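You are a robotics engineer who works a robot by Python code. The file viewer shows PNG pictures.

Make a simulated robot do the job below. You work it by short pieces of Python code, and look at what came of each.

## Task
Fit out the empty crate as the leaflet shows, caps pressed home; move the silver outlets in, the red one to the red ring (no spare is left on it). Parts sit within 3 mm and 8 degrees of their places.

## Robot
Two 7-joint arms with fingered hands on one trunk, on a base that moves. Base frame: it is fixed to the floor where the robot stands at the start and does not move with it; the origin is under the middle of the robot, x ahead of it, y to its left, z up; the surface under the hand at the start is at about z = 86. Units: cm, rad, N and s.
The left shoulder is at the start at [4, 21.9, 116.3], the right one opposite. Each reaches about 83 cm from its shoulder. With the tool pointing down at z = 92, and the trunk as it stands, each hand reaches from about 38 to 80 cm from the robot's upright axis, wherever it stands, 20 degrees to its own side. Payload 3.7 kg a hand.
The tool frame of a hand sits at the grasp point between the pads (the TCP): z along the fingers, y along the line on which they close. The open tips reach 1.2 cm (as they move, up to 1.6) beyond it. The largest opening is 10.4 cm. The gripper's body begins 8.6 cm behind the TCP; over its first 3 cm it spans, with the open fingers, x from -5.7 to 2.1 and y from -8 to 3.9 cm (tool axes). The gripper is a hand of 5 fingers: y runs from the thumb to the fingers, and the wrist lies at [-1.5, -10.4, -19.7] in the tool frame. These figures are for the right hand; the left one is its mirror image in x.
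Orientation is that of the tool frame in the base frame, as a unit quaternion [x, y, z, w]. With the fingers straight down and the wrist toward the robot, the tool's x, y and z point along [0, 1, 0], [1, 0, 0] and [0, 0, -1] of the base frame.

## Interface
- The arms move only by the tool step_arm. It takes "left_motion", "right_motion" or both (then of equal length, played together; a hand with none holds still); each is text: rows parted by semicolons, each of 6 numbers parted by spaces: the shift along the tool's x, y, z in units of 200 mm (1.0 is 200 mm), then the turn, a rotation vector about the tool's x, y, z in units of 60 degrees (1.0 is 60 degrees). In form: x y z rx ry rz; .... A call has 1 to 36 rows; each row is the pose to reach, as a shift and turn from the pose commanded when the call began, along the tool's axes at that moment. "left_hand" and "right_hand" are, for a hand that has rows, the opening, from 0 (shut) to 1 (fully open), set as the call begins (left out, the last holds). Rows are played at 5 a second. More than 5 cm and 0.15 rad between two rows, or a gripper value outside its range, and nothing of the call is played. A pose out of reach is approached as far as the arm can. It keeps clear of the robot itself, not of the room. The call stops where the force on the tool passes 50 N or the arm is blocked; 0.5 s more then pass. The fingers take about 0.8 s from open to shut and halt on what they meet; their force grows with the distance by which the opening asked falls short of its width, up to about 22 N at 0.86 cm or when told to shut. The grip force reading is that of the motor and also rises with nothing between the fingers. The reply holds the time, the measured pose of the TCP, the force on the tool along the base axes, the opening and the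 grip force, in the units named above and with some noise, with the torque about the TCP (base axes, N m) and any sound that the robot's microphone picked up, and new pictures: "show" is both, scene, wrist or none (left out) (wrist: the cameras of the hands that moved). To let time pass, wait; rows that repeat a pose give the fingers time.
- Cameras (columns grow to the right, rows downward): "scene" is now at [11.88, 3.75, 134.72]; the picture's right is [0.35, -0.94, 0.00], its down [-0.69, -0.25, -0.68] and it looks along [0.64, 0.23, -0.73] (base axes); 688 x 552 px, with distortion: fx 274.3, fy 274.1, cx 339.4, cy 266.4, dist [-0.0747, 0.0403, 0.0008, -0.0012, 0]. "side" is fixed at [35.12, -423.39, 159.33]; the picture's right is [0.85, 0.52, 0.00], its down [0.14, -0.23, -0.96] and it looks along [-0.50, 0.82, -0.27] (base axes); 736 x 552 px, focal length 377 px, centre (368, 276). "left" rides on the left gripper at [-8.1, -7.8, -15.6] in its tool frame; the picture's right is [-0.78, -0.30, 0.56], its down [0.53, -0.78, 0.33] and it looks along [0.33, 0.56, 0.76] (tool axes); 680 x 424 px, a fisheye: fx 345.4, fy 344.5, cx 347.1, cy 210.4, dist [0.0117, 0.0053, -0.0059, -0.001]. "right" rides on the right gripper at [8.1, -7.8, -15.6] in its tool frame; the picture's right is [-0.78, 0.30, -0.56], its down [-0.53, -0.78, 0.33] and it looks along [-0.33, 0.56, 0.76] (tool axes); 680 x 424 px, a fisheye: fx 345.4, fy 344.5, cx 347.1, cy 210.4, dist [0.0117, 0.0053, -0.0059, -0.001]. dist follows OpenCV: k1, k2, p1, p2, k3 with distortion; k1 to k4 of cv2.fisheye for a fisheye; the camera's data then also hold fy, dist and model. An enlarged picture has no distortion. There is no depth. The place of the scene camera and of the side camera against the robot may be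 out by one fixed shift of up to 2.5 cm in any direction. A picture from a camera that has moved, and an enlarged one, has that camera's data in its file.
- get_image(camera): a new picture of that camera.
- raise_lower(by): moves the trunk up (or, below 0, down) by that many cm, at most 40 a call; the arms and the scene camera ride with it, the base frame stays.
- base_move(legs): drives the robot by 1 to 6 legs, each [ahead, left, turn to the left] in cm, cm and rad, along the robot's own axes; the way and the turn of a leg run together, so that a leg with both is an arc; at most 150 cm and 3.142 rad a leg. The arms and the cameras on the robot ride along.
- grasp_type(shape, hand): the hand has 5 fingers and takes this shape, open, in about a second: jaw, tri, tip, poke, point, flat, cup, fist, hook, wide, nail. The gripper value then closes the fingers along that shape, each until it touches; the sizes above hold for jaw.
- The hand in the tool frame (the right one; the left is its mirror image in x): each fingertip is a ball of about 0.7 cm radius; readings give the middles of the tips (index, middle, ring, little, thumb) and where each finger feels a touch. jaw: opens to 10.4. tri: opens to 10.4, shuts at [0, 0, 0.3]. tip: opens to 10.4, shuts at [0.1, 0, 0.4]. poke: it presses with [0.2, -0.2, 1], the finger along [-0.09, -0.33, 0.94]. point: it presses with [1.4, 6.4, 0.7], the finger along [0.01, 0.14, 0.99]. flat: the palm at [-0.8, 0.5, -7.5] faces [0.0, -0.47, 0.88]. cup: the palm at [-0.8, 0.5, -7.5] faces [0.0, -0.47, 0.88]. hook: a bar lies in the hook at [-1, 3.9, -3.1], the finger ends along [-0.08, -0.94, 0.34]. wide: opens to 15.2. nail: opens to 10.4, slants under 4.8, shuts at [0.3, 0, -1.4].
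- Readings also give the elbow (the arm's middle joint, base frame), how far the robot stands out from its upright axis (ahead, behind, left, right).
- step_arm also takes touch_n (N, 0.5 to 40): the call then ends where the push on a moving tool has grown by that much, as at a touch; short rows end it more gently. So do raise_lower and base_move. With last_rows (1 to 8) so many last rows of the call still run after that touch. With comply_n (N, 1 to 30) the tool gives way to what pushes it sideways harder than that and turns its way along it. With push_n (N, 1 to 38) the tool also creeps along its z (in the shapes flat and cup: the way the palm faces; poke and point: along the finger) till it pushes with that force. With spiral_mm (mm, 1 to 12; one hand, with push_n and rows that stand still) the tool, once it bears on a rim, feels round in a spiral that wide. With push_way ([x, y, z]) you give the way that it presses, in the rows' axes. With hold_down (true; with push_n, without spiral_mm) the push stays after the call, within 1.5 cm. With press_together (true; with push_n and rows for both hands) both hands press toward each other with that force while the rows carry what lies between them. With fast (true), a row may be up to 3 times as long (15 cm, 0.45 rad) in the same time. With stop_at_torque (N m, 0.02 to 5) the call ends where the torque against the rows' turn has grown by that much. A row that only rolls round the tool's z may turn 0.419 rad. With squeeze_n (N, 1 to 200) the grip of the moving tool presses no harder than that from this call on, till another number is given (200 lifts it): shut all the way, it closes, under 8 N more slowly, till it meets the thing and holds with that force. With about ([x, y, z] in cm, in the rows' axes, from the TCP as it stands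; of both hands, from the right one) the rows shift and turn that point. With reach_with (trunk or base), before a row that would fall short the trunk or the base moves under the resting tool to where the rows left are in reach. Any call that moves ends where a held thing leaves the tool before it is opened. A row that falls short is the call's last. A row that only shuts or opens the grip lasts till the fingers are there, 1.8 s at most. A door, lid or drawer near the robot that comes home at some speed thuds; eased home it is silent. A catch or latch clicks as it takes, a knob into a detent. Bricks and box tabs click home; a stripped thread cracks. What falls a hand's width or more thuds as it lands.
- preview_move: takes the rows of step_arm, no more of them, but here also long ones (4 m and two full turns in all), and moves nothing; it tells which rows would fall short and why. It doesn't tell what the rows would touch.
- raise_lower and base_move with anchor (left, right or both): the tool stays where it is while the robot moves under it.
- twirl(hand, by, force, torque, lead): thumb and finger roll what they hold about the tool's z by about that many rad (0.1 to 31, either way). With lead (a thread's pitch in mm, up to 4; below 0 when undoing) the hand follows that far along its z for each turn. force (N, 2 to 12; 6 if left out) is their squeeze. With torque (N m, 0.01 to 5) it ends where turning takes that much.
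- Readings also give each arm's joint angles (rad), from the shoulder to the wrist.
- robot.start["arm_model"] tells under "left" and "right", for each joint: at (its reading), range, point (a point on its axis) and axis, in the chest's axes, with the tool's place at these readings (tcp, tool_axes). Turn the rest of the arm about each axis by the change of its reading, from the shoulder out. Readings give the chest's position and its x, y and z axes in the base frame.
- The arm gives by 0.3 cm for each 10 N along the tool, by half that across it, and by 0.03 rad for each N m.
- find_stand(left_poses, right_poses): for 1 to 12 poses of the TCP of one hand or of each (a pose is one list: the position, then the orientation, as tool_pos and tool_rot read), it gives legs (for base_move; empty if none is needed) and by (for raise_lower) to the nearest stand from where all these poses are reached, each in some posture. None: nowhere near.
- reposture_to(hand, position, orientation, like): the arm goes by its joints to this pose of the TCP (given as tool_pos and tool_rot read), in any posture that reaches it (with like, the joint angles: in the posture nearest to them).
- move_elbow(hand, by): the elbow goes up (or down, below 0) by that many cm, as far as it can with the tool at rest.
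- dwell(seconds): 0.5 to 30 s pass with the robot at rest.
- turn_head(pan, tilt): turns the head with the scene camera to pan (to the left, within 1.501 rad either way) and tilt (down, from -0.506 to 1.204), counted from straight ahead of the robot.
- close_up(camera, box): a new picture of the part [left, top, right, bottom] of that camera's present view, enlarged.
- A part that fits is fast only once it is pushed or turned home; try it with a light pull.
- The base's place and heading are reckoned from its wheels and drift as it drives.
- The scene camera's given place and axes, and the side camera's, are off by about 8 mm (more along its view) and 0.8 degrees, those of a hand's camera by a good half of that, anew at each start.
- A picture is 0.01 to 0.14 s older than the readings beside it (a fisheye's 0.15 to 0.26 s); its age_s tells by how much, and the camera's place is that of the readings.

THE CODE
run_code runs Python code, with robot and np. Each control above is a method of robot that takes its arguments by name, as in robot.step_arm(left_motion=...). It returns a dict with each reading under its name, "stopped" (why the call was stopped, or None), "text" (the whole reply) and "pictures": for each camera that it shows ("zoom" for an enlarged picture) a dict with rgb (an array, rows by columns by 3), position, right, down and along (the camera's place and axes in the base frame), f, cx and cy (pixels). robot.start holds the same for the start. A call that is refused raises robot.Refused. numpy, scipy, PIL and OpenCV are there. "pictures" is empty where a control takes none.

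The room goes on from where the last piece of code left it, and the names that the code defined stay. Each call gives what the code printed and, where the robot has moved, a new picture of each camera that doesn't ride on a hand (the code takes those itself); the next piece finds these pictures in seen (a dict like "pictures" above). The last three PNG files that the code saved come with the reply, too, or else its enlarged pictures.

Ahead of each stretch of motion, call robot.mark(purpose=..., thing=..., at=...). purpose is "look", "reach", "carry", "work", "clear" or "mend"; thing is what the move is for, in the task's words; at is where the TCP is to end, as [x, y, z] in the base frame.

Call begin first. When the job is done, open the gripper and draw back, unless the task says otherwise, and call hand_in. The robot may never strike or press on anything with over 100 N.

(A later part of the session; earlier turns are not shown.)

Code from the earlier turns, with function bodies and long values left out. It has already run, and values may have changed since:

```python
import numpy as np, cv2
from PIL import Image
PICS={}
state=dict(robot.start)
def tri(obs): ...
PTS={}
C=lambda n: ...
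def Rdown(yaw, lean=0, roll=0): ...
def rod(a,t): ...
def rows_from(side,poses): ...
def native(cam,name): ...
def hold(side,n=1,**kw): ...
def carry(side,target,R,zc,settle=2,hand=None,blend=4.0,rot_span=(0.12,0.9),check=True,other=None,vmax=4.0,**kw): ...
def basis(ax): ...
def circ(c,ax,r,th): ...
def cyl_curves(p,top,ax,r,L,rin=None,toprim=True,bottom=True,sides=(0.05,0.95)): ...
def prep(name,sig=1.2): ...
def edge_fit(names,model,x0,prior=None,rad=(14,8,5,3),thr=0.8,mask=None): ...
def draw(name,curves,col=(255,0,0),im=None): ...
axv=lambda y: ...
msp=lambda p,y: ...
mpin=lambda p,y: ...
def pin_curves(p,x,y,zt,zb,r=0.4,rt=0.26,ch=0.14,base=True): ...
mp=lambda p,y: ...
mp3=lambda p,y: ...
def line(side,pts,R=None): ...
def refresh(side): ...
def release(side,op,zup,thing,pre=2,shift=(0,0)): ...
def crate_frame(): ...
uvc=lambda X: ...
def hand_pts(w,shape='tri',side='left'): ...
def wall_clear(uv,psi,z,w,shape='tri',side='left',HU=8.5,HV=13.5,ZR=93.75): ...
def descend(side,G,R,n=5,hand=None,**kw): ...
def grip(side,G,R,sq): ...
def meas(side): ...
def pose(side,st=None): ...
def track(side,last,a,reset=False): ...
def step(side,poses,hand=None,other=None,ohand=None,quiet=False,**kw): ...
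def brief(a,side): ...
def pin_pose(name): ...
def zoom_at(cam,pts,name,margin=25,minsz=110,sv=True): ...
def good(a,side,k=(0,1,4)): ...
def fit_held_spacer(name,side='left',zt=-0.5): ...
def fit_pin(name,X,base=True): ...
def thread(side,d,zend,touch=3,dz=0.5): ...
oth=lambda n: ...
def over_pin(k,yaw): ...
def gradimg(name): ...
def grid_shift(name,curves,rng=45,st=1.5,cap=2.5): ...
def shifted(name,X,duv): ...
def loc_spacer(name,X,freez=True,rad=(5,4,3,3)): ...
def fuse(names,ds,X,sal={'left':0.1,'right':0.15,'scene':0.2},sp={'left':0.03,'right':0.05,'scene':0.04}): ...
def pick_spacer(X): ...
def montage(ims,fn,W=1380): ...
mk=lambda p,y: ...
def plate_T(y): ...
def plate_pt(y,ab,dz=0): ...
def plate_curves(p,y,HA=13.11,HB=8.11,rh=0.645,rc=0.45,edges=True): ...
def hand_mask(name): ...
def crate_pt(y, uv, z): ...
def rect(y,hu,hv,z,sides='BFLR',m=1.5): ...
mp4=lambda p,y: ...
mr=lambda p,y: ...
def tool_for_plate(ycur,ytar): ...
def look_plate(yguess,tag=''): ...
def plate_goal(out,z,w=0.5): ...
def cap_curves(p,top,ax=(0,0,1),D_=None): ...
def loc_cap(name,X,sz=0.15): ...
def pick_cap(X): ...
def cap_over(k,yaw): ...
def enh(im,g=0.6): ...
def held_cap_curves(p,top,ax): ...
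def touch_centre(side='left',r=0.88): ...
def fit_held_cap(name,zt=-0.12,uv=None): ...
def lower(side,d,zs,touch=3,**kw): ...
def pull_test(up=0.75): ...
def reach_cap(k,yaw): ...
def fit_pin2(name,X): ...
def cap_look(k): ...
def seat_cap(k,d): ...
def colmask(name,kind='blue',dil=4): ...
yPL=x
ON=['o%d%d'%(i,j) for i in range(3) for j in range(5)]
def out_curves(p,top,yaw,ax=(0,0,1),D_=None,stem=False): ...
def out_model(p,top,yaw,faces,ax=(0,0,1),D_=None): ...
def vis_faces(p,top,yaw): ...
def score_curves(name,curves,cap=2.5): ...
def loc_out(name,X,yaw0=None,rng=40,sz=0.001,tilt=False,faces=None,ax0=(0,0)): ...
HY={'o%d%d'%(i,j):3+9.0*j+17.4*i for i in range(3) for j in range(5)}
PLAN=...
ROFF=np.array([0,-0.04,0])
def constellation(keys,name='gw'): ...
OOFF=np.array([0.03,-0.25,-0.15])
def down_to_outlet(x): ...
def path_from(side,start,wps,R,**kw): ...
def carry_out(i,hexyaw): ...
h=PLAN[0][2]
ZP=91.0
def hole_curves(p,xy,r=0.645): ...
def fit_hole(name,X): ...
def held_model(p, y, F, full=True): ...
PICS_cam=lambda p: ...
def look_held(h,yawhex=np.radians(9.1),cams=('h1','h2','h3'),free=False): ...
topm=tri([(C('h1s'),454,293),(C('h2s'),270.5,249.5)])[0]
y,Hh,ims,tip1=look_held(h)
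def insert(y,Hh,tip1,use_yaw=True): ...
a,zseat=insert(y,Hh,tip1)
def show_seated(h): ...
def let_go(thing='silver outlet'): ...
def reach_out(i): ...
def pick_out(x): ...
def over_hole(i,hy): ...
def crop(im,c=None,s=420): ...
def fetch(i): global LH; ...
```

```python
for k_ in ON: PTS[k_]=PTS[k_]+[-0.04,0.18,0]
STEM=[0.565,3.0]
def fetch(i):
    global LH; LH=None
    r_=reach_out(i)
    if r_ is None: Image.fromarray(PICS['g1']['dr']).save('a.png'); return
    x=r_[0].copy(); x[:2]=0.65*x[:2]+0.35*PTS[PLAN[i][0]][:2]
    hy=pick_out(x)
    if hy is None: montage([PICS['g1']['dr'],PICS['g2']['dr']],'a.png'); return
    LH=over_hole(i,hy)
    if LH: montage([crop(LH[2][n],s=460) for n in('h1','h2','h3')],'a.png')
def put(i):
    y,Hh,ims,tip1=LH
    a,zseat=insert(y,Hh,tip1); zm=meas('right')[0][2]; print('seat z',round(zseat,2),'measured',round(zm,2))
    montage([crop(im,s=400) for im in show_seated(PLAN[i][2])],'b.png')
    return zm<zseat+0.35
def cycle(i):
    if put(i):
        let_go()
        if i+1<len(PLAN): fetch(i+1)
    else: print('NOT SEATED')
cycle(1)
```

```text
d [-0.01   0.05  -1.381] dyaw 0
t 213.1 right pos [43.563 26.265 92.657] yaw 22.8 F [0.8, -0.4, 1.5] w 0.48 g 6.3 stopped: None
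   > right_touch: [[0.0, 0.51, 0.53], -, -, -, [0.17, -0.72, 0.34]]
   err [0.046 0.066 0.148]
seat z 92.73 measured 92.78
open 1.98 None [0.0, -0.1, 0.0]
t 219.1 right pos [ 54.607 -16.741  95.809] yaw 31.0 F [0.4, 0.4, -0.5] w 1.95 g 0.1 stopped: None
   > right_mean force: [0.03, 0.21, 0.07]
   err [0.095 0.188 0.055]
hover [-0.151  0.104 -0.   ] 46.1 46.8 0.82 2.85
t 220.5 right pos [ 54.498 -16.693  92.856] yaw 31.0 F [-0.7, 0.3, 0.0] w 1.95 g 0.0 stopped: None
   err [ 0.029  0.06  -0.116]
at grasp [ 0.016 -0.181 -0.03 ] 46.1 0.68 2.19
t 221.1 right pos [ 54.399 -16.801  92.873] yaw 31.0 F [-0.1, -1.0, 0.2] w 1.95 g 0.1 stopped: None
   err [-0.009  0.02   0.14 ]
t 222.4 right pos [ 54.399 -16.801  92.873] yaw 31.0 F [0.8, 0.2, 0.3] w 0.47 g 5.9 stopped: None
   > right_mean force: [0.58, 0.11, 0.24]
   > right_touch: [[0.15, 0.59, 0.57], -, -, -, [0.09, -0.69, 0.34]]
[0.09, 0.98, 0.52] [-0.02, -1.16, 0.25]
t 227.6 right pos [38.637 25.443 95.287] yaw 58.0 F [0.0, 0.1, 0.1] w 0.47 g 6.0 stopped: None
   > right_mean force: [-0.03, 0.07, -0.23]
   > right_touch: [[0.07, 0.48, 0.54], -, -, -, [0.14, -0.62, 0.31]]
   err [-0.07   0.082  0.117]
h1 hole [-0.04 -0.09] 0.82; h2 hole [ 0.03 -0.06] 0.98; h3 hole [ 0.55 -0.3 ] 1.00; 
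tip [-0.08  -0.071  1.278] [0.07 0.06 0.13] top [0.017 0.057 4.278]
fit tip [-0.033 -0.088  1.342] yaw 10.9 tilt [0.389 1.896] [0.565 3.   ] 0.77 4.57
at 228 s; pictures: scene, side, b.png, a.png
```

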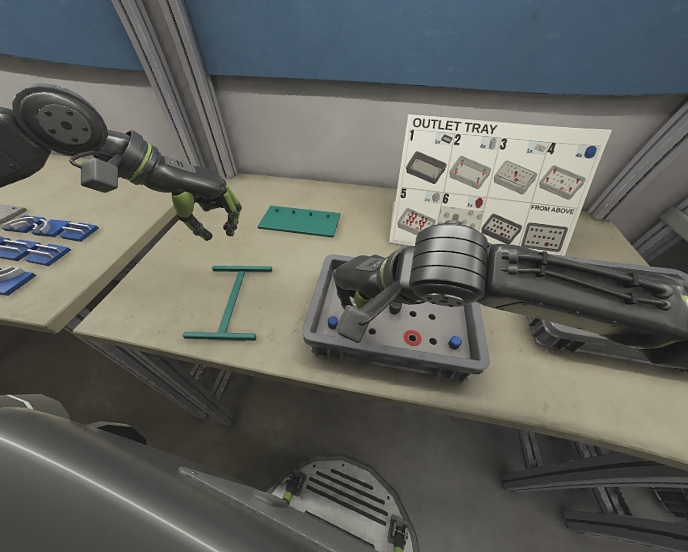

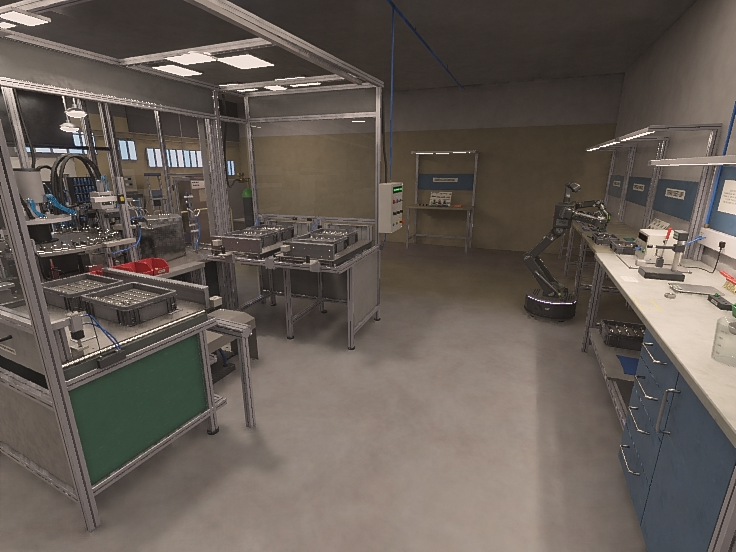

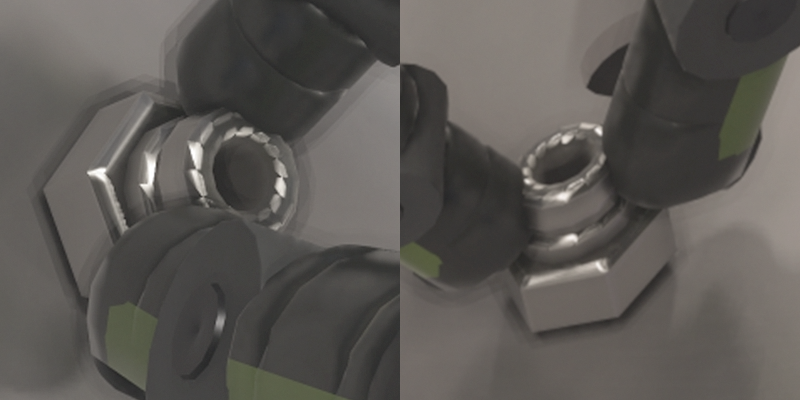

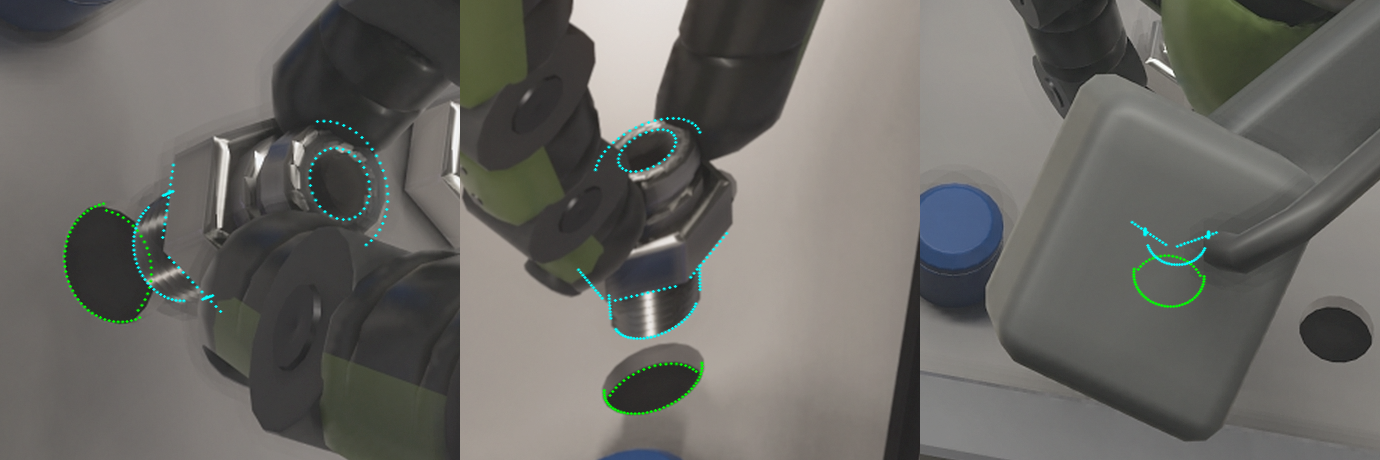

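```python
def over_hole(i,hy):
    a=carry_out(i,hy-3)
    if a is None or not good(a,'right',(0,4)): return None
    h=PLAN[i][2]; Hh=plate_pt(yPL,h)[0]; P,Rm=pose('right'); pts=[Hh,P,P-[0,0,2.9]]
    zoom_at('right',pts,'h1',margin=35,sv=False); zoom_at('left',pts,'h2',margin=20,minsz=70,sv=False)
    return look_held(h,cams=('h1','h2'))
def fetch(i):
    global LH; LH=None
    r_=reach_out(i)
    if r_ is None: Image.fromarray(PICS['g1']['dr']).save('a.png'); return
    x=r_[0].copy(); x[:2]=0.65*x[:2]+0.35*PTS[PLAN[i][0]][:2]
    hy=pick_out(x)
    if hy is None: montage([PICS['g1']['dr'],PICS['g2']['dr']],'a.png'); return
    LH=over_hole(i,hy)
    if LH: montage([crop(LH[2][n],s=440) for n in('h1','h2')],'a.png')
LH=look_held(PLAN[2][2],cams=('h1','h2'))
cycle(2)
```

```text
h1 hole [-0.04 -0.09] 0.82; h2 hole [ 0.03 -0.06] 0.98; 
tip [-0.023 -0.084  1.309] [0.01 0.01] top [-0.006  0.052  4.309]
fit tip [-0.032 -0.088  1.343] yaw 11.7 tilt [0.505 1.955] [0.565 3.   ] 0.81 4.5
d [ 0.029  0.087 -1.331] dyaw -2.625669283362569
t 229.2 right pos [38.604 25.646 94.039] yaw 55.5 F [0.3, -0.1, 1.1] w 0.47 g 6.4 stopped: stopped in row 6 (right hand): the force on the tool changed by as much as was asked; the commanded pose now lies on the row's line, as far along as the tool got
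   > right_touch: [[0.14, 0.63, 0.47], -, -, -, [0.05, -0.54, 0.29]]
   > stopped in row 6 (right hand): the force on the tool changed by as much as was asked; the commanded pose now lies on the row's line, as far along as the tool got
   err [-0.062  0.116  1.383]
seat z 92.76 measured 94.04
NOT SEATED
at 229 s; pictures: scene, side, b.png
```

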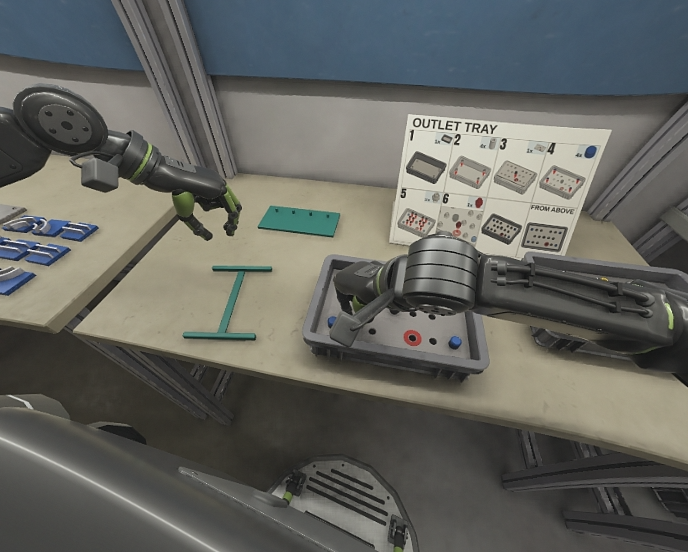

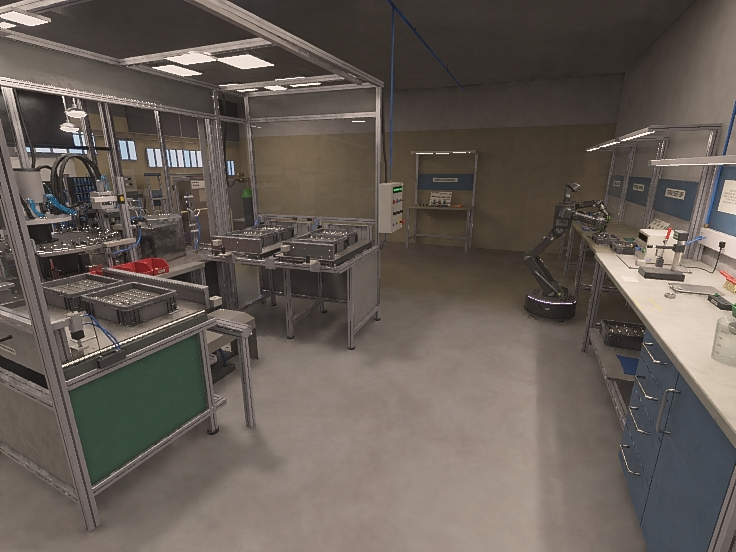

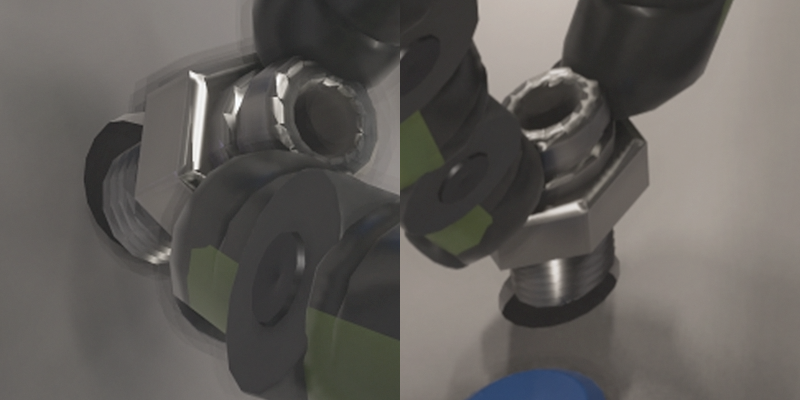

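```python
a=hold('right',1)
h=PLAN[2][2]; Hh=plate_pt(yPL,h)[0]; P,Rm=pose('right'); pts=[Hh,P]
zoom_at('right',pts,'h1',margin=30,minsz=90,sv=False); zoom_at('left',pts,'h2',margin=15,minsz=55,sv=False)
def hole_curves(p,xy,r=0.645,far=True):
    t0=np.arctan2(p['position'][1]-xy[1],p['position'][0]-xy[0]); f=lambda z,th: np.c_[xy[0]+r*np.cos(th),xy[1]+r*np.sin(th),np.full(len(th),z)]
    return [f(ZP,t0+np.linspace(-1.65,1.65,40))]+([f(ZP-0.4,t0+np.pi+np.linspace(-1.1,1.1,20))] if FAR else [])
FAR=False; LH=look_held(h,cams=('h1','h2')); FAR=True
montage([LH[2][n] for n in('h1','h2')],'a.png')
```

```text
t 229.5 right pos [38.604 25.646 94.039] yaw 55.5 F [-0.1, -0.6, 0.6] w 0.47 g 6.2 stopped: None
   > right_mean force: [0.2, 0.07, 0.9]
   > right_touch: [[0.12, 0.56, 0.47], -, -, -, [0.09, -0.69, 0.27]]
h1 hole [-0.09  0.19] 0.87; h2 hole [ 0.02 -0.05] 0.93; 
tip [ 0.01  -0.186  0.044] [0. 0.] top [0.028 0.013 3.044]
fit tip [ 0.022 -0.214  0.042] yaw 8.3 tilt [0.623 3.947] [0.575 3.   ] 0.78 4.83
at 230 s; pictures: scene, side, a.png
```

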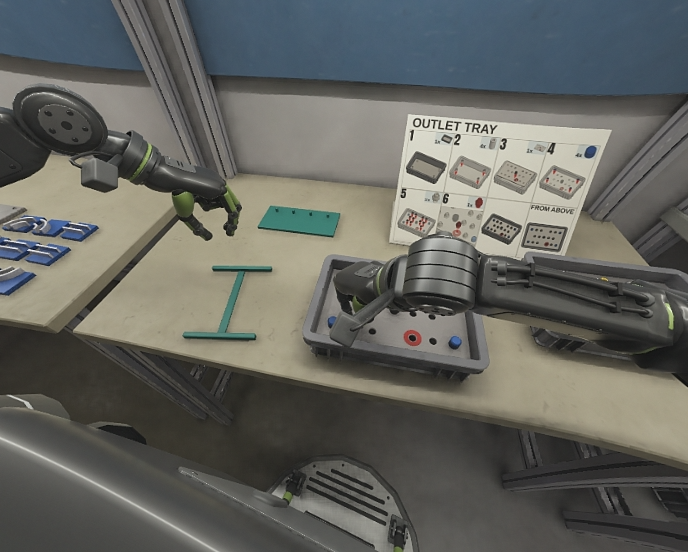

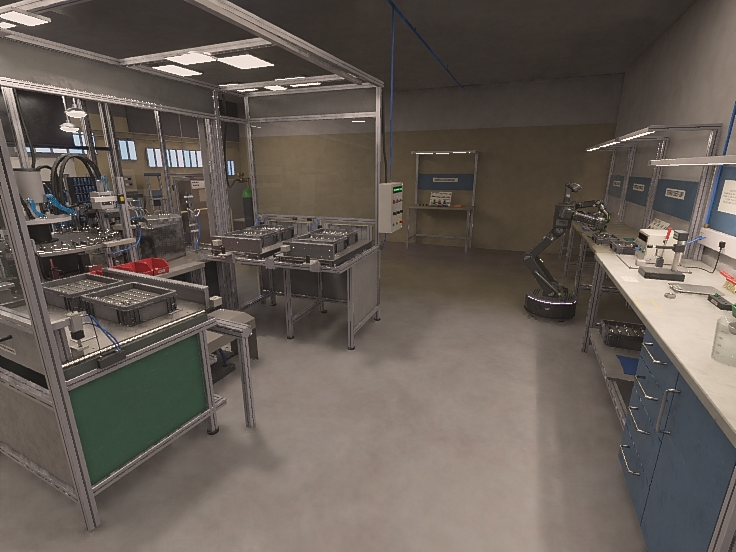

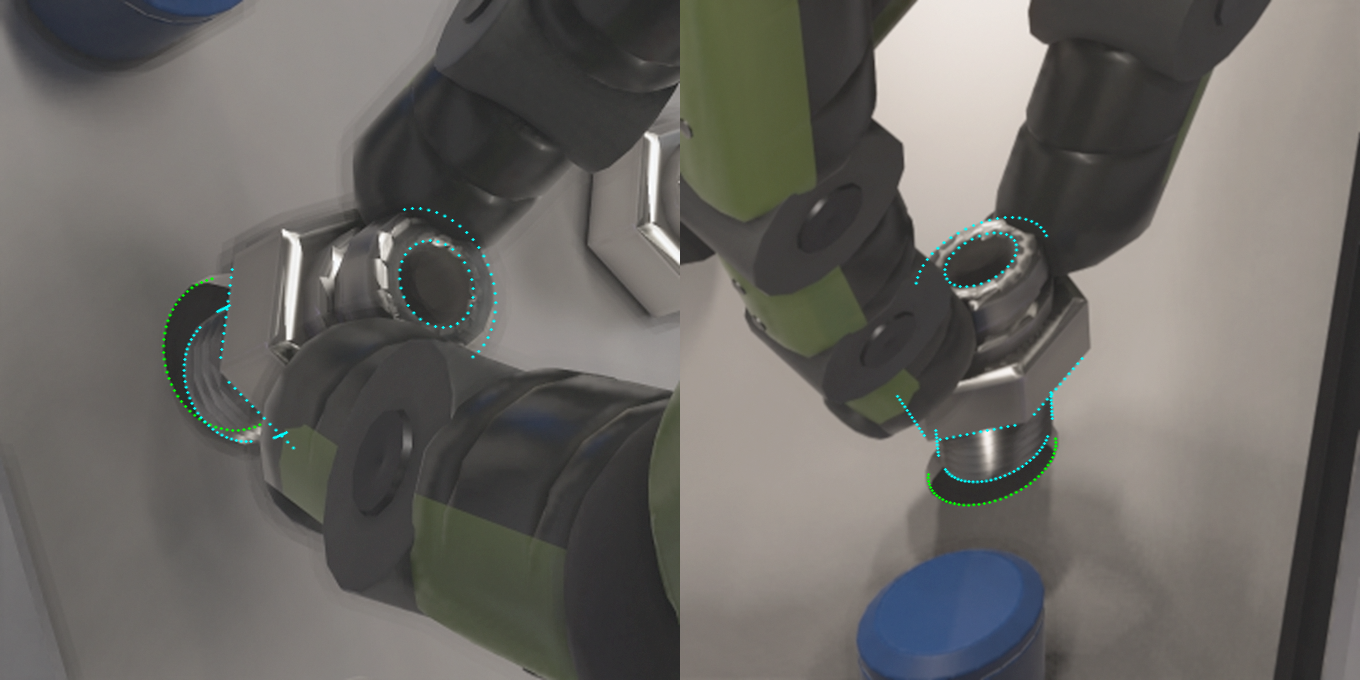

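```python
import inspect
print(PLAN)
print(pose('right'))
```

```text
[('o00', 33, (7, 5)), ('o20', -14, (7, 0)), ('o21', 31, (7, -5)), ('o01', 42, (3.5, 5)), ('o03', -14, (3.5, 0)), ('o22', 31, (3.5, -5)), ('o11', 0, (-3.5, 5)), ('o04', -14, (-3.5, 0)), ('o13', 17, (-7, 5)), ('o14', 20, (-7, 0)), ('o23', 34, (-7, -5)), ('o12', 8, (-3.5, -5))]
(array([38.604, 25.646, 94.039]), array([[-0.824,  0.566, -0.001],
       [ 0.566,  0.824,  0.   ],
       [ 0.001, -0.   , -1.   ]]))
at 230 s; pictures: none, as the robot has not moved
```

```python
P,Rm=pose('right'); h=PLAN[2][2]; Hh=plate_pt(yPL,h)[0]
robot.mark(purpose='mend',thing='silver outlet',at=[float(Hh[0]),float(Hh[1]),92.7])
R2=rod([1,0,0],np.radians(2.0))@Rm
T=P+[-0.02,0.08,0.35]
a=step('right',[(P+[0,0,0.25],Rm),(T,R2),(T,R2),(T,R2)])
P,Rm=pose('right'); pts=[Hh,P,P-[0,0,2.9]]
zoom_at('right',pts,'h1',margin=35,sv=False); zoom_at('left',pts,'h2',margin=20,minsz=70,sv=False)
FAR=False
LH=look_held(h,cams=('h1','h2')); FAR=True
montage([crop(LH[2][n],s=600) for n in('h1','h2')],'a.png')
```

```text
t 230.5 right pos [38.597 25.627 94.361] yaw 55.5 F [1.3, 0.0, -0.6] w 0.47 g 6.1 stopped: None
   > right_mean force: [0.31, 0.09, 0.12]
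   > right_touch: [[0.11, 0.59, 0.48], -, -, -, [0.15, -0.58, 0.36]]
   err [ 0.026 -0.199 -0.055]
h1 hole [-0.15  0.24] 0.95; h2 hole [ 0.03 -0.01] 0.97; 
tip [ 0.039 -0.189  0.361] [0. 0.] top [ 0.082 -0.057  3.361]
fit tip [ 0.034 -0.193  0.383] yaw 9.6 tilt [0.913 2.386] [0.565 3.   ] 0.81 4.56
at 230 s; pictures: scene, side, a.png
```

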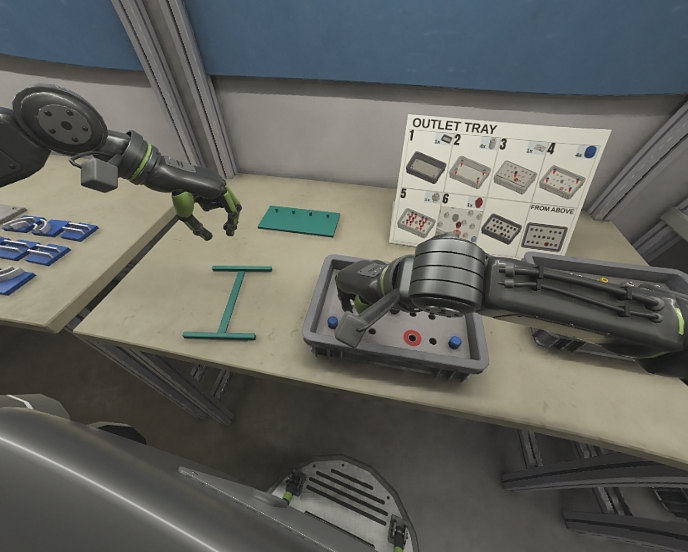

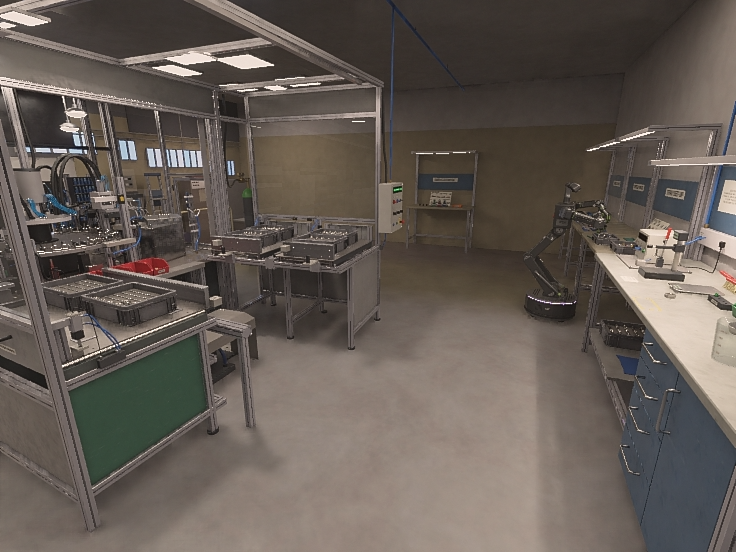

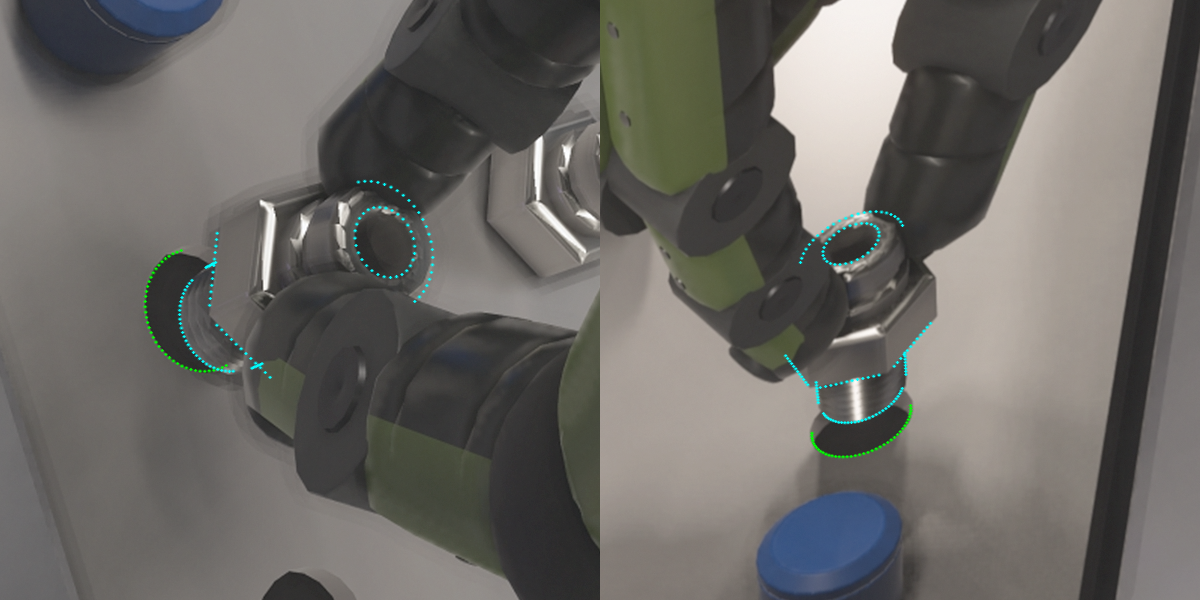

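```python
def relook(h,far=False):
    global FAR,LH
    Hh=plate_pt(yPL,h)[0]; P,Rm=pose('right'); pts=[Hh,P,P-[0,0,2.9]]
    zoom_at('right',pts,'h1',margin=35,sv=False); zoom_at('left',pts,'h2',margin=20,minsz=70,sv=False)
    FAR=far
    try: LH=look_held(h,cams=('h1','h2'))
    finally: FAR=True
    montage([crop(LH[2][n],s=500) for n in('h1','h2')],'a.png'); return LH
P,Rm=pose('right'); print(P)
T=P+[-0.03,0.2,-0.15]
a=step('right',[(T,Rm)]*3)
LH=relook(h)
```

```text
[38.597 25.627 94.361]
t 231.2 right pos [38.557 25.781 94.191] yaw 55.5 F [-0.1, 0.2, -0.8] w 0.47 g 5.5 stopped: None
   > right_mean force: [0.09, 0.0, -0.12]
   > right_touch: [[0.16, 0.57, 0.48], -, -, -, [0.14, -0.56, 0.34]]
   err [-0.03  -0.138 -0.06 ]
h1 hole [-0.09  0.09] 0.95; h2 hole [ 0.01 -0.05] 0.95; 
tip [-0.068  0.101  0.195] [0. 0.] top [-0.025  0.234  3.195]
fit tip [-0.066  0.096  0.221] yaw 8.8 tilt [0.865 2.094] [0.565 3.   ] 0.81 4.73
at 231 s; pictures: scene, side, a.png
```

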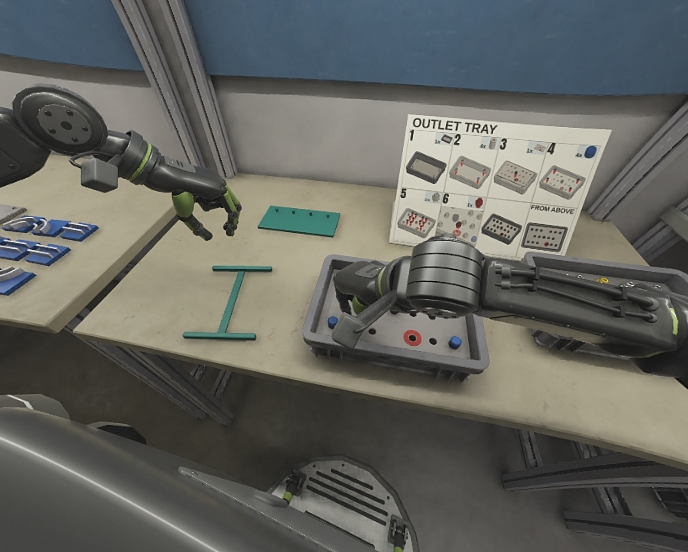

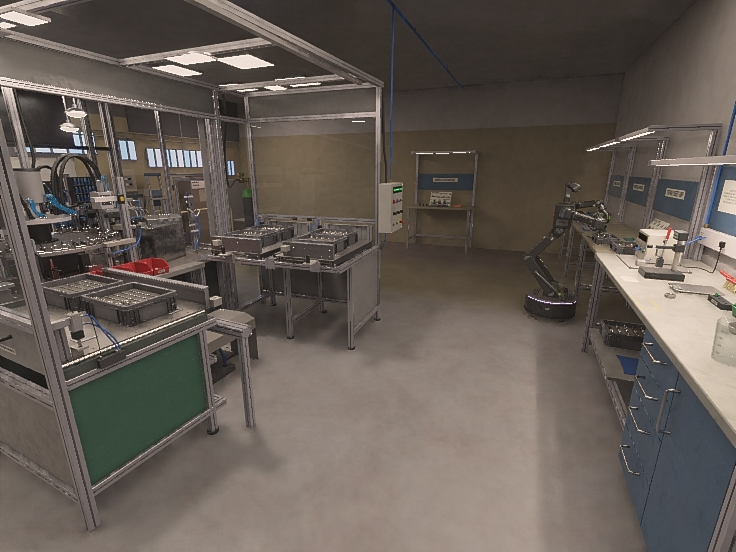

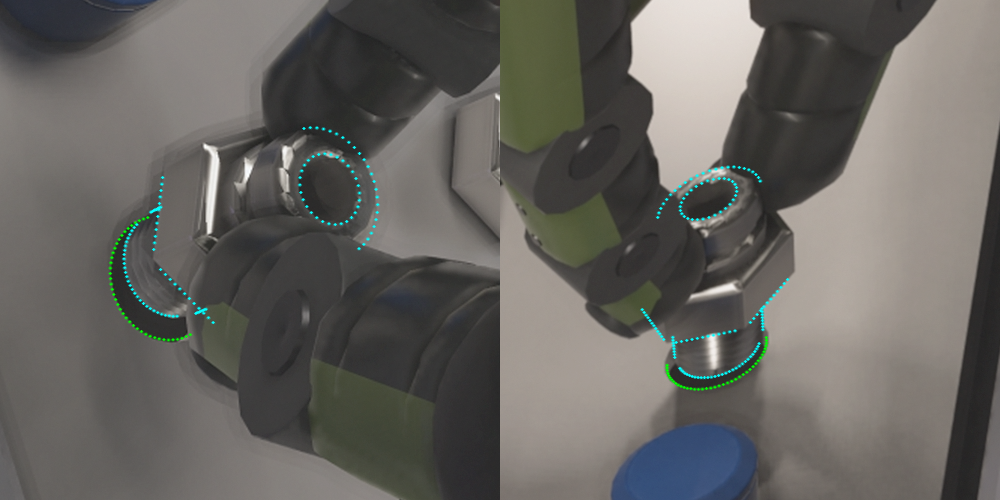

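```python
P,Rm=pose('right')
robot.mark(purpose='carry',thing='silver outlet',at=[float(Hh[0]),float(Hh[1]),92.7])
d=np.array([0.05,-0.08]); gap=0.21
zs=P[2]-np.array([gap-0.08,gap+0.15,gap+0.45,gap+0.8,gap+1.1,gap+1.3])
a=step('right',[(np.array([P[0]+d[0],P[1]+d[1],z]),Rm) for z in zs],touch_n=2.5)
print(P[2]-gap-1.2, meas('right')[0])
montage([crop(im,s=450) for im in show_seated(h)],'b.png')
```

```text
t 232.6 right pos [38.621 25.702 92.709] yaw 55.5 F [-0.4, 0.0, 2.8] w 0.48 g 6.0 stopped: None
   > right_touch: [[0.07, 0.49, 0.53], -, -, -, [0.11, -0.88, 0.42]]
   err [0.055 0.007 0.111]
92.78118815939783 [38.663 25.708 92.792]
at 233 s; pictures: scene, side, b.png
```

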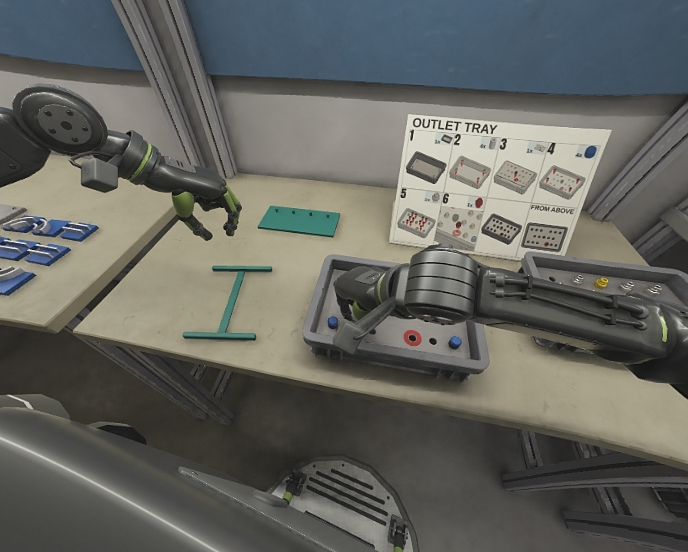

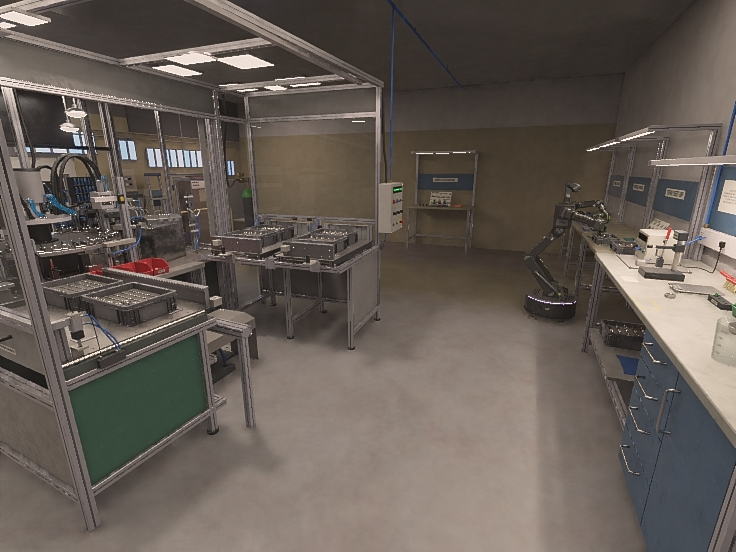

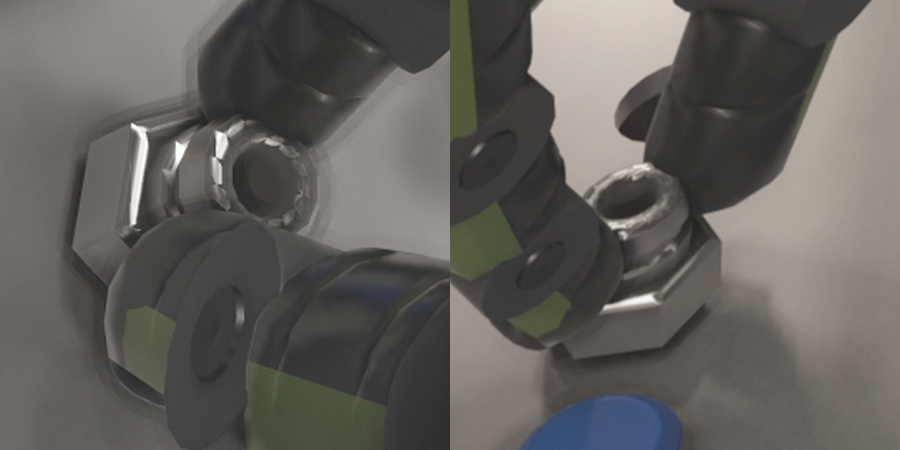

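```python
let_go(); fetch(3)
```

```text
open 2.41 None [0.0, -0.8, -0.3]
t 239.1 right pos [ 64.277 -15.125  95.744] yaw 42.0 F [-0.2, 0.3, 0.7] w 2.41 g 0.1 stopped: None
   > right_mean force: [0.07, 0.16, -0.01]
   err [-0.079 -0.018 -0.247]
hover [ 0.167  0.044 -0.   ] 12.7 12.0 0.75 2.62
t 240.4 right pos [ 64.386 -15.089  92.84 ] yaw 42.1 F [0.8, 0.4, 0.1] w 2.41 g 0.1 stopped: None
   err [-0.091  0.018 -0.138]
at grasp [-0.024 -0.034 -0.03 ] 12.5 0.59 2.23
t 241.9 right pos [ 64.386 -15.089  92.84 ] yaw 42.1 F [-0.7, -0.2, 0.2] w 0.93 g 6.0 stopped: None
   > right_mean force: [0.08, -0.19, 0.11]
   > right_touch: [[0.1, 0.54, 0.4], -, -, -, [0.05, -0.78, 0.25]]
[0.04, 0.94, 0.4] [0.06, -1.28, 0.34]
t 246.9 right pos [49.097 23.551 95.3  ] yaw 41.7 F [0.1, 0.2, 0.1] w 0.88 g 5.8 stopped: None
   > right_mean force: [-0.2, -0.06, -0.11]
   > right_touch: [[0.07, 0.66, 0.38], -, -, -, [0.11, -0.69, 0.21]]
   err [ 0.171 -0.012  0.016]
h1 hole [-0.1   0.03] 0.67; h2 hole [-0.01 -0.06] 1.00; 
tip [ 0.111 -0.224  1.448] [0.01 0.01] top [ 0.132 -0.111  4.448]
fit tip [ 0.116 -0.238  1.467] yaw 10.4 tilt [0.015 2.355] [0.574 3.   ] 0.8 4.97
at 247 s; pictures: scene, side, a.png
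```

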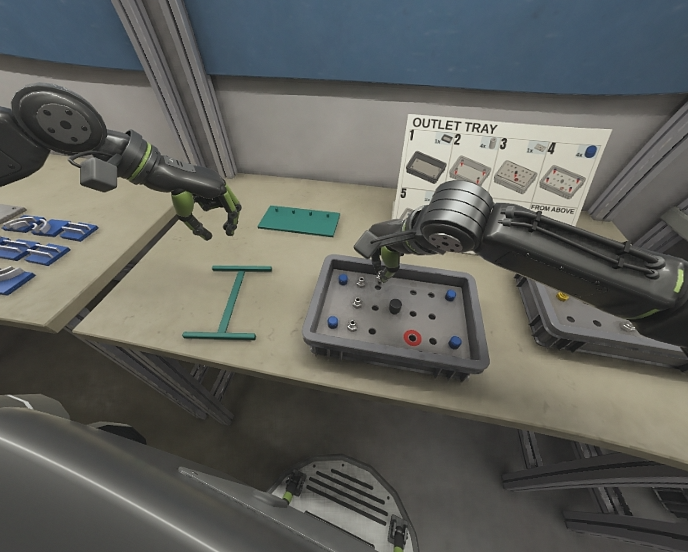

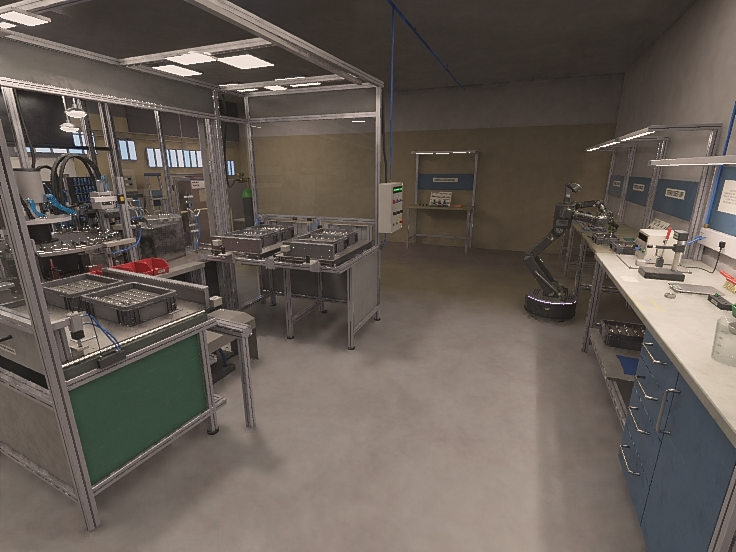

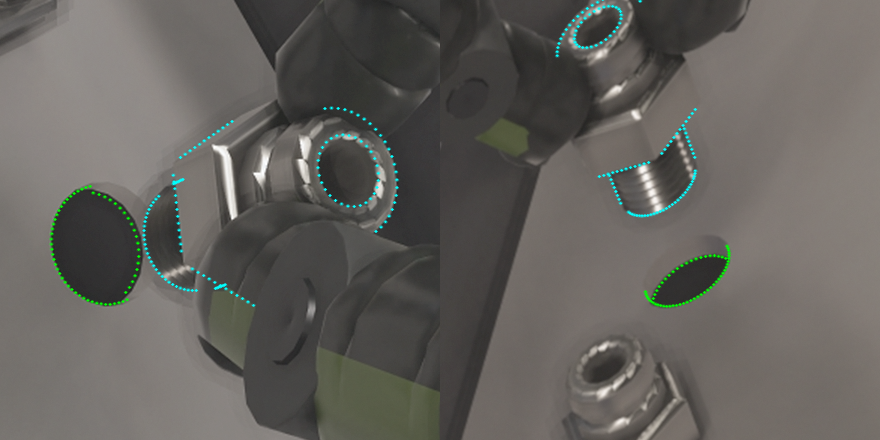

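```python
def near(i,g=0.25):
    y,Hh,ims,tip1=LH
    P,Rm=pose('right'); tip=(2*y[:3]+tip1)/3; d=Hh-tip; dyaw=np.clip(((9.1-np.degrees(y[3])+30)%60-30),-10,10)
    if abs(dyaw)<2.5: dyaw=0
    R=rod([0,0,1],np.radians(dyaw))@Rm; gap=-d[2]-g; print('d',d,'dyaw',dyaw)
    ps=[(np.array([P[0]+d[0],P[1]+d[1],P[2]-gap*u]),R) for u in (0.35,0.8,1,1)]
    return step('right',ps)
def seat(i):
    y,Hh,ims,tip1=LH
    P,Rm=pose('right'); tip=(2*y[:3]+tip1)/3; d=Hh-tip; gap=-d[2]; print('d2',d)
    n=np.linalg.norm(d[:2]); dd=d[:2]*(0 if n<0.04 else 0.85)
    zs=P[2]-np.array([max(gap-0.1,0),gap+0.15,gap+0.45,gap+0.8,gap+1.1,gap+1.28])
    a=step('right',[(np.array([P[0]+dd[0],P[1]+dd[1],z]),Rm) for z in zs],touch_n=2.5)
    zseat=P[2]-gap-1.2; zm=meas('right')[0][2]; print('seat z',round(zseat,2),'measured',round(zm,2))
    montage([crop(im,s=400) for im in show_seated(PLAN[i][2])],'b.png')
    return zm<zseat+0.35
def put2(i):
    near(i); relook(PLAN[i][2]); import shutil; shutil.copy('a.png','c.png')
    y,Hh,ims,tip1=LH
    if np.linalg.norm((y[:3]-Hh)[:2])>0.3 or np.linalg.norm(y[:3]-tip1)>0.15: print('ODD'); return False
    return seat(i)
ok=put2(3); print(ok)
```

```text
d [-0.114  0.233 -1.461] dyaw 0
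t 247.8 right pos [48.985 23.777 94.091] yaw 41.6 F [0.4, -1.1, -0.1] w 0.89 g 6.7 stopped: None
   > right_touch: [[0.13, 0.47, 0.42], -, -, -, [0.15, -0.69, 0.33]]
   err [ 0.023 -0.055  0.016]
h1 hole [-0.24  0.06] 0.92; h2 hole [-0.   -0.05] 0.97; 
tip [0.03  0.027 0.276] [0.01 0.01] top [0.047 0.083 3.276]
fit tip [0.04  0.016 0.281] yaw 3.4 tilt [0.443 1.274] [0.565 3.   ] 0.71 4.66
d2 [-0.037 -0.02  -0.28 ]
t 249.9 right pos [49.032 23.721 92.676] yaw 41.5 F [-0.6, 0.5, 0.4] w 1.01 g 5.9 stopped: stopped in row 6 (right hand): the force on the tool changed by as much as was asked; the commanded pose now lies on the row's line, as far along as the tool got
   > right_touch: [[0.13, 0.59, 0.38], -, -, -, [0.06, -0.76, 0.25]]
   > stopped in row 6 (right hand): the force on the tool changed by as much as was asked; the commanded pose now lies on the row's line, as far along as the tool got
   err [ 0.078 -0.039  0.144]
seat z 92.61 measured 92.68
True
at 250 s; pictures: scene, side, a.png, c.png, b.png
```

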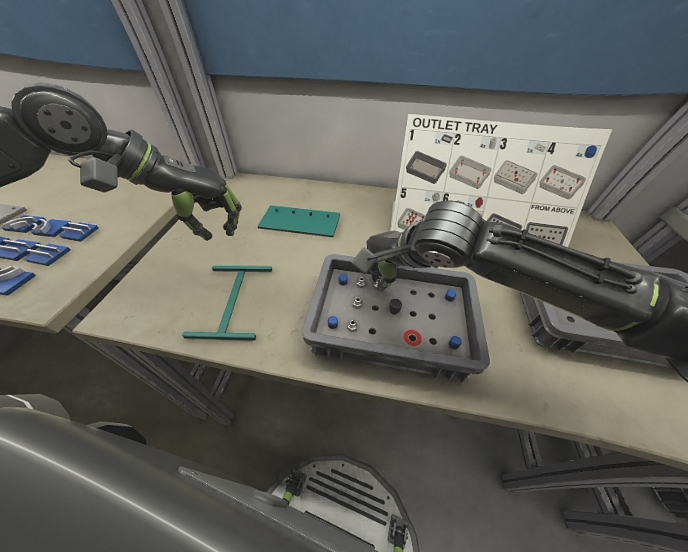

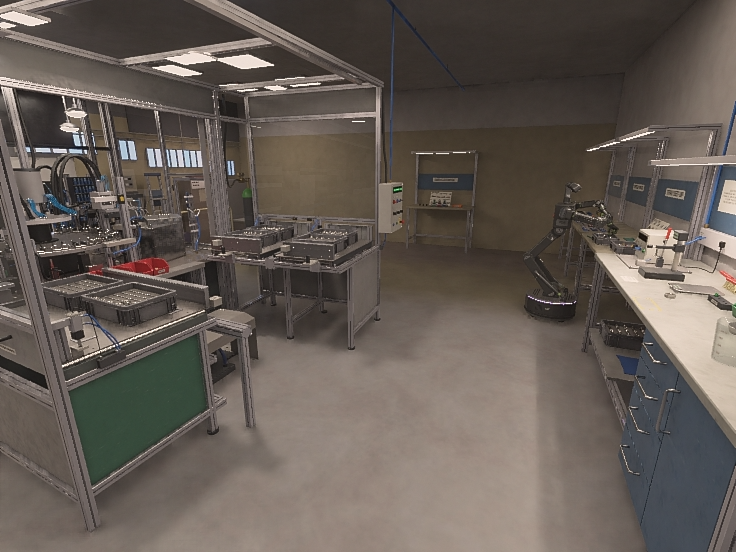

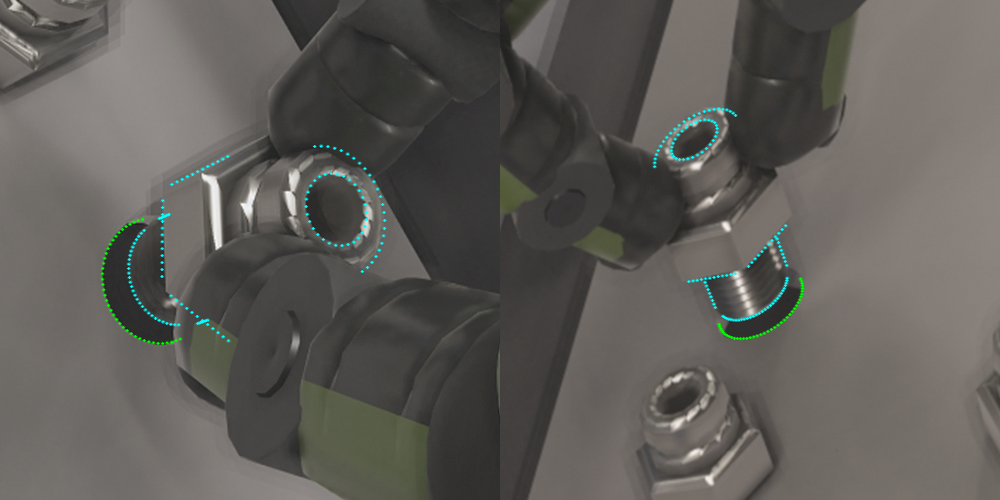

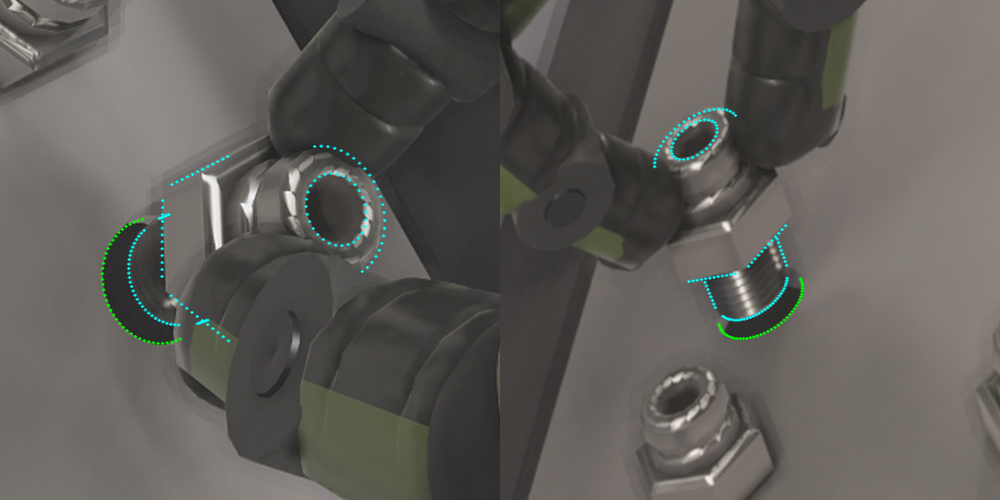

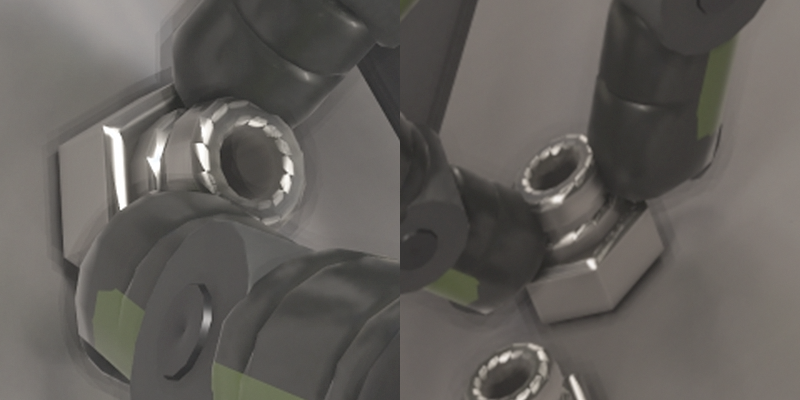

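```python
let_go(); fetch(4)
```

```text
open 2.21 None [0.0, -0.3, -0.8]
t 256.1 right pos [ 65.834 -24.093  95.842] yaw -14.0 F [-0.2, 0.8, 0.1] w 2.19 g 0.2 stopped: None
   > right_mean force: [-0.16, -0.2, 0.05]
   err [ 0.018 -0.091  0.099]
hover [ 0.063 -0.08  -0.   ] 31.4 30.0 0.6 2.1
t 257.4 right pos [ 65.862 -24.08   92.849] yaw -14.0 F [0.4, -0.1, 0.3] w 2.19 g 0.1 stopped: None
   err [-0.014  0.058 -0.041]
at grasp [ 0.02  -0.109 -0.03 ] 26.7 0.59 1.68
at 257 s; pictures: scene, side, a.png
```

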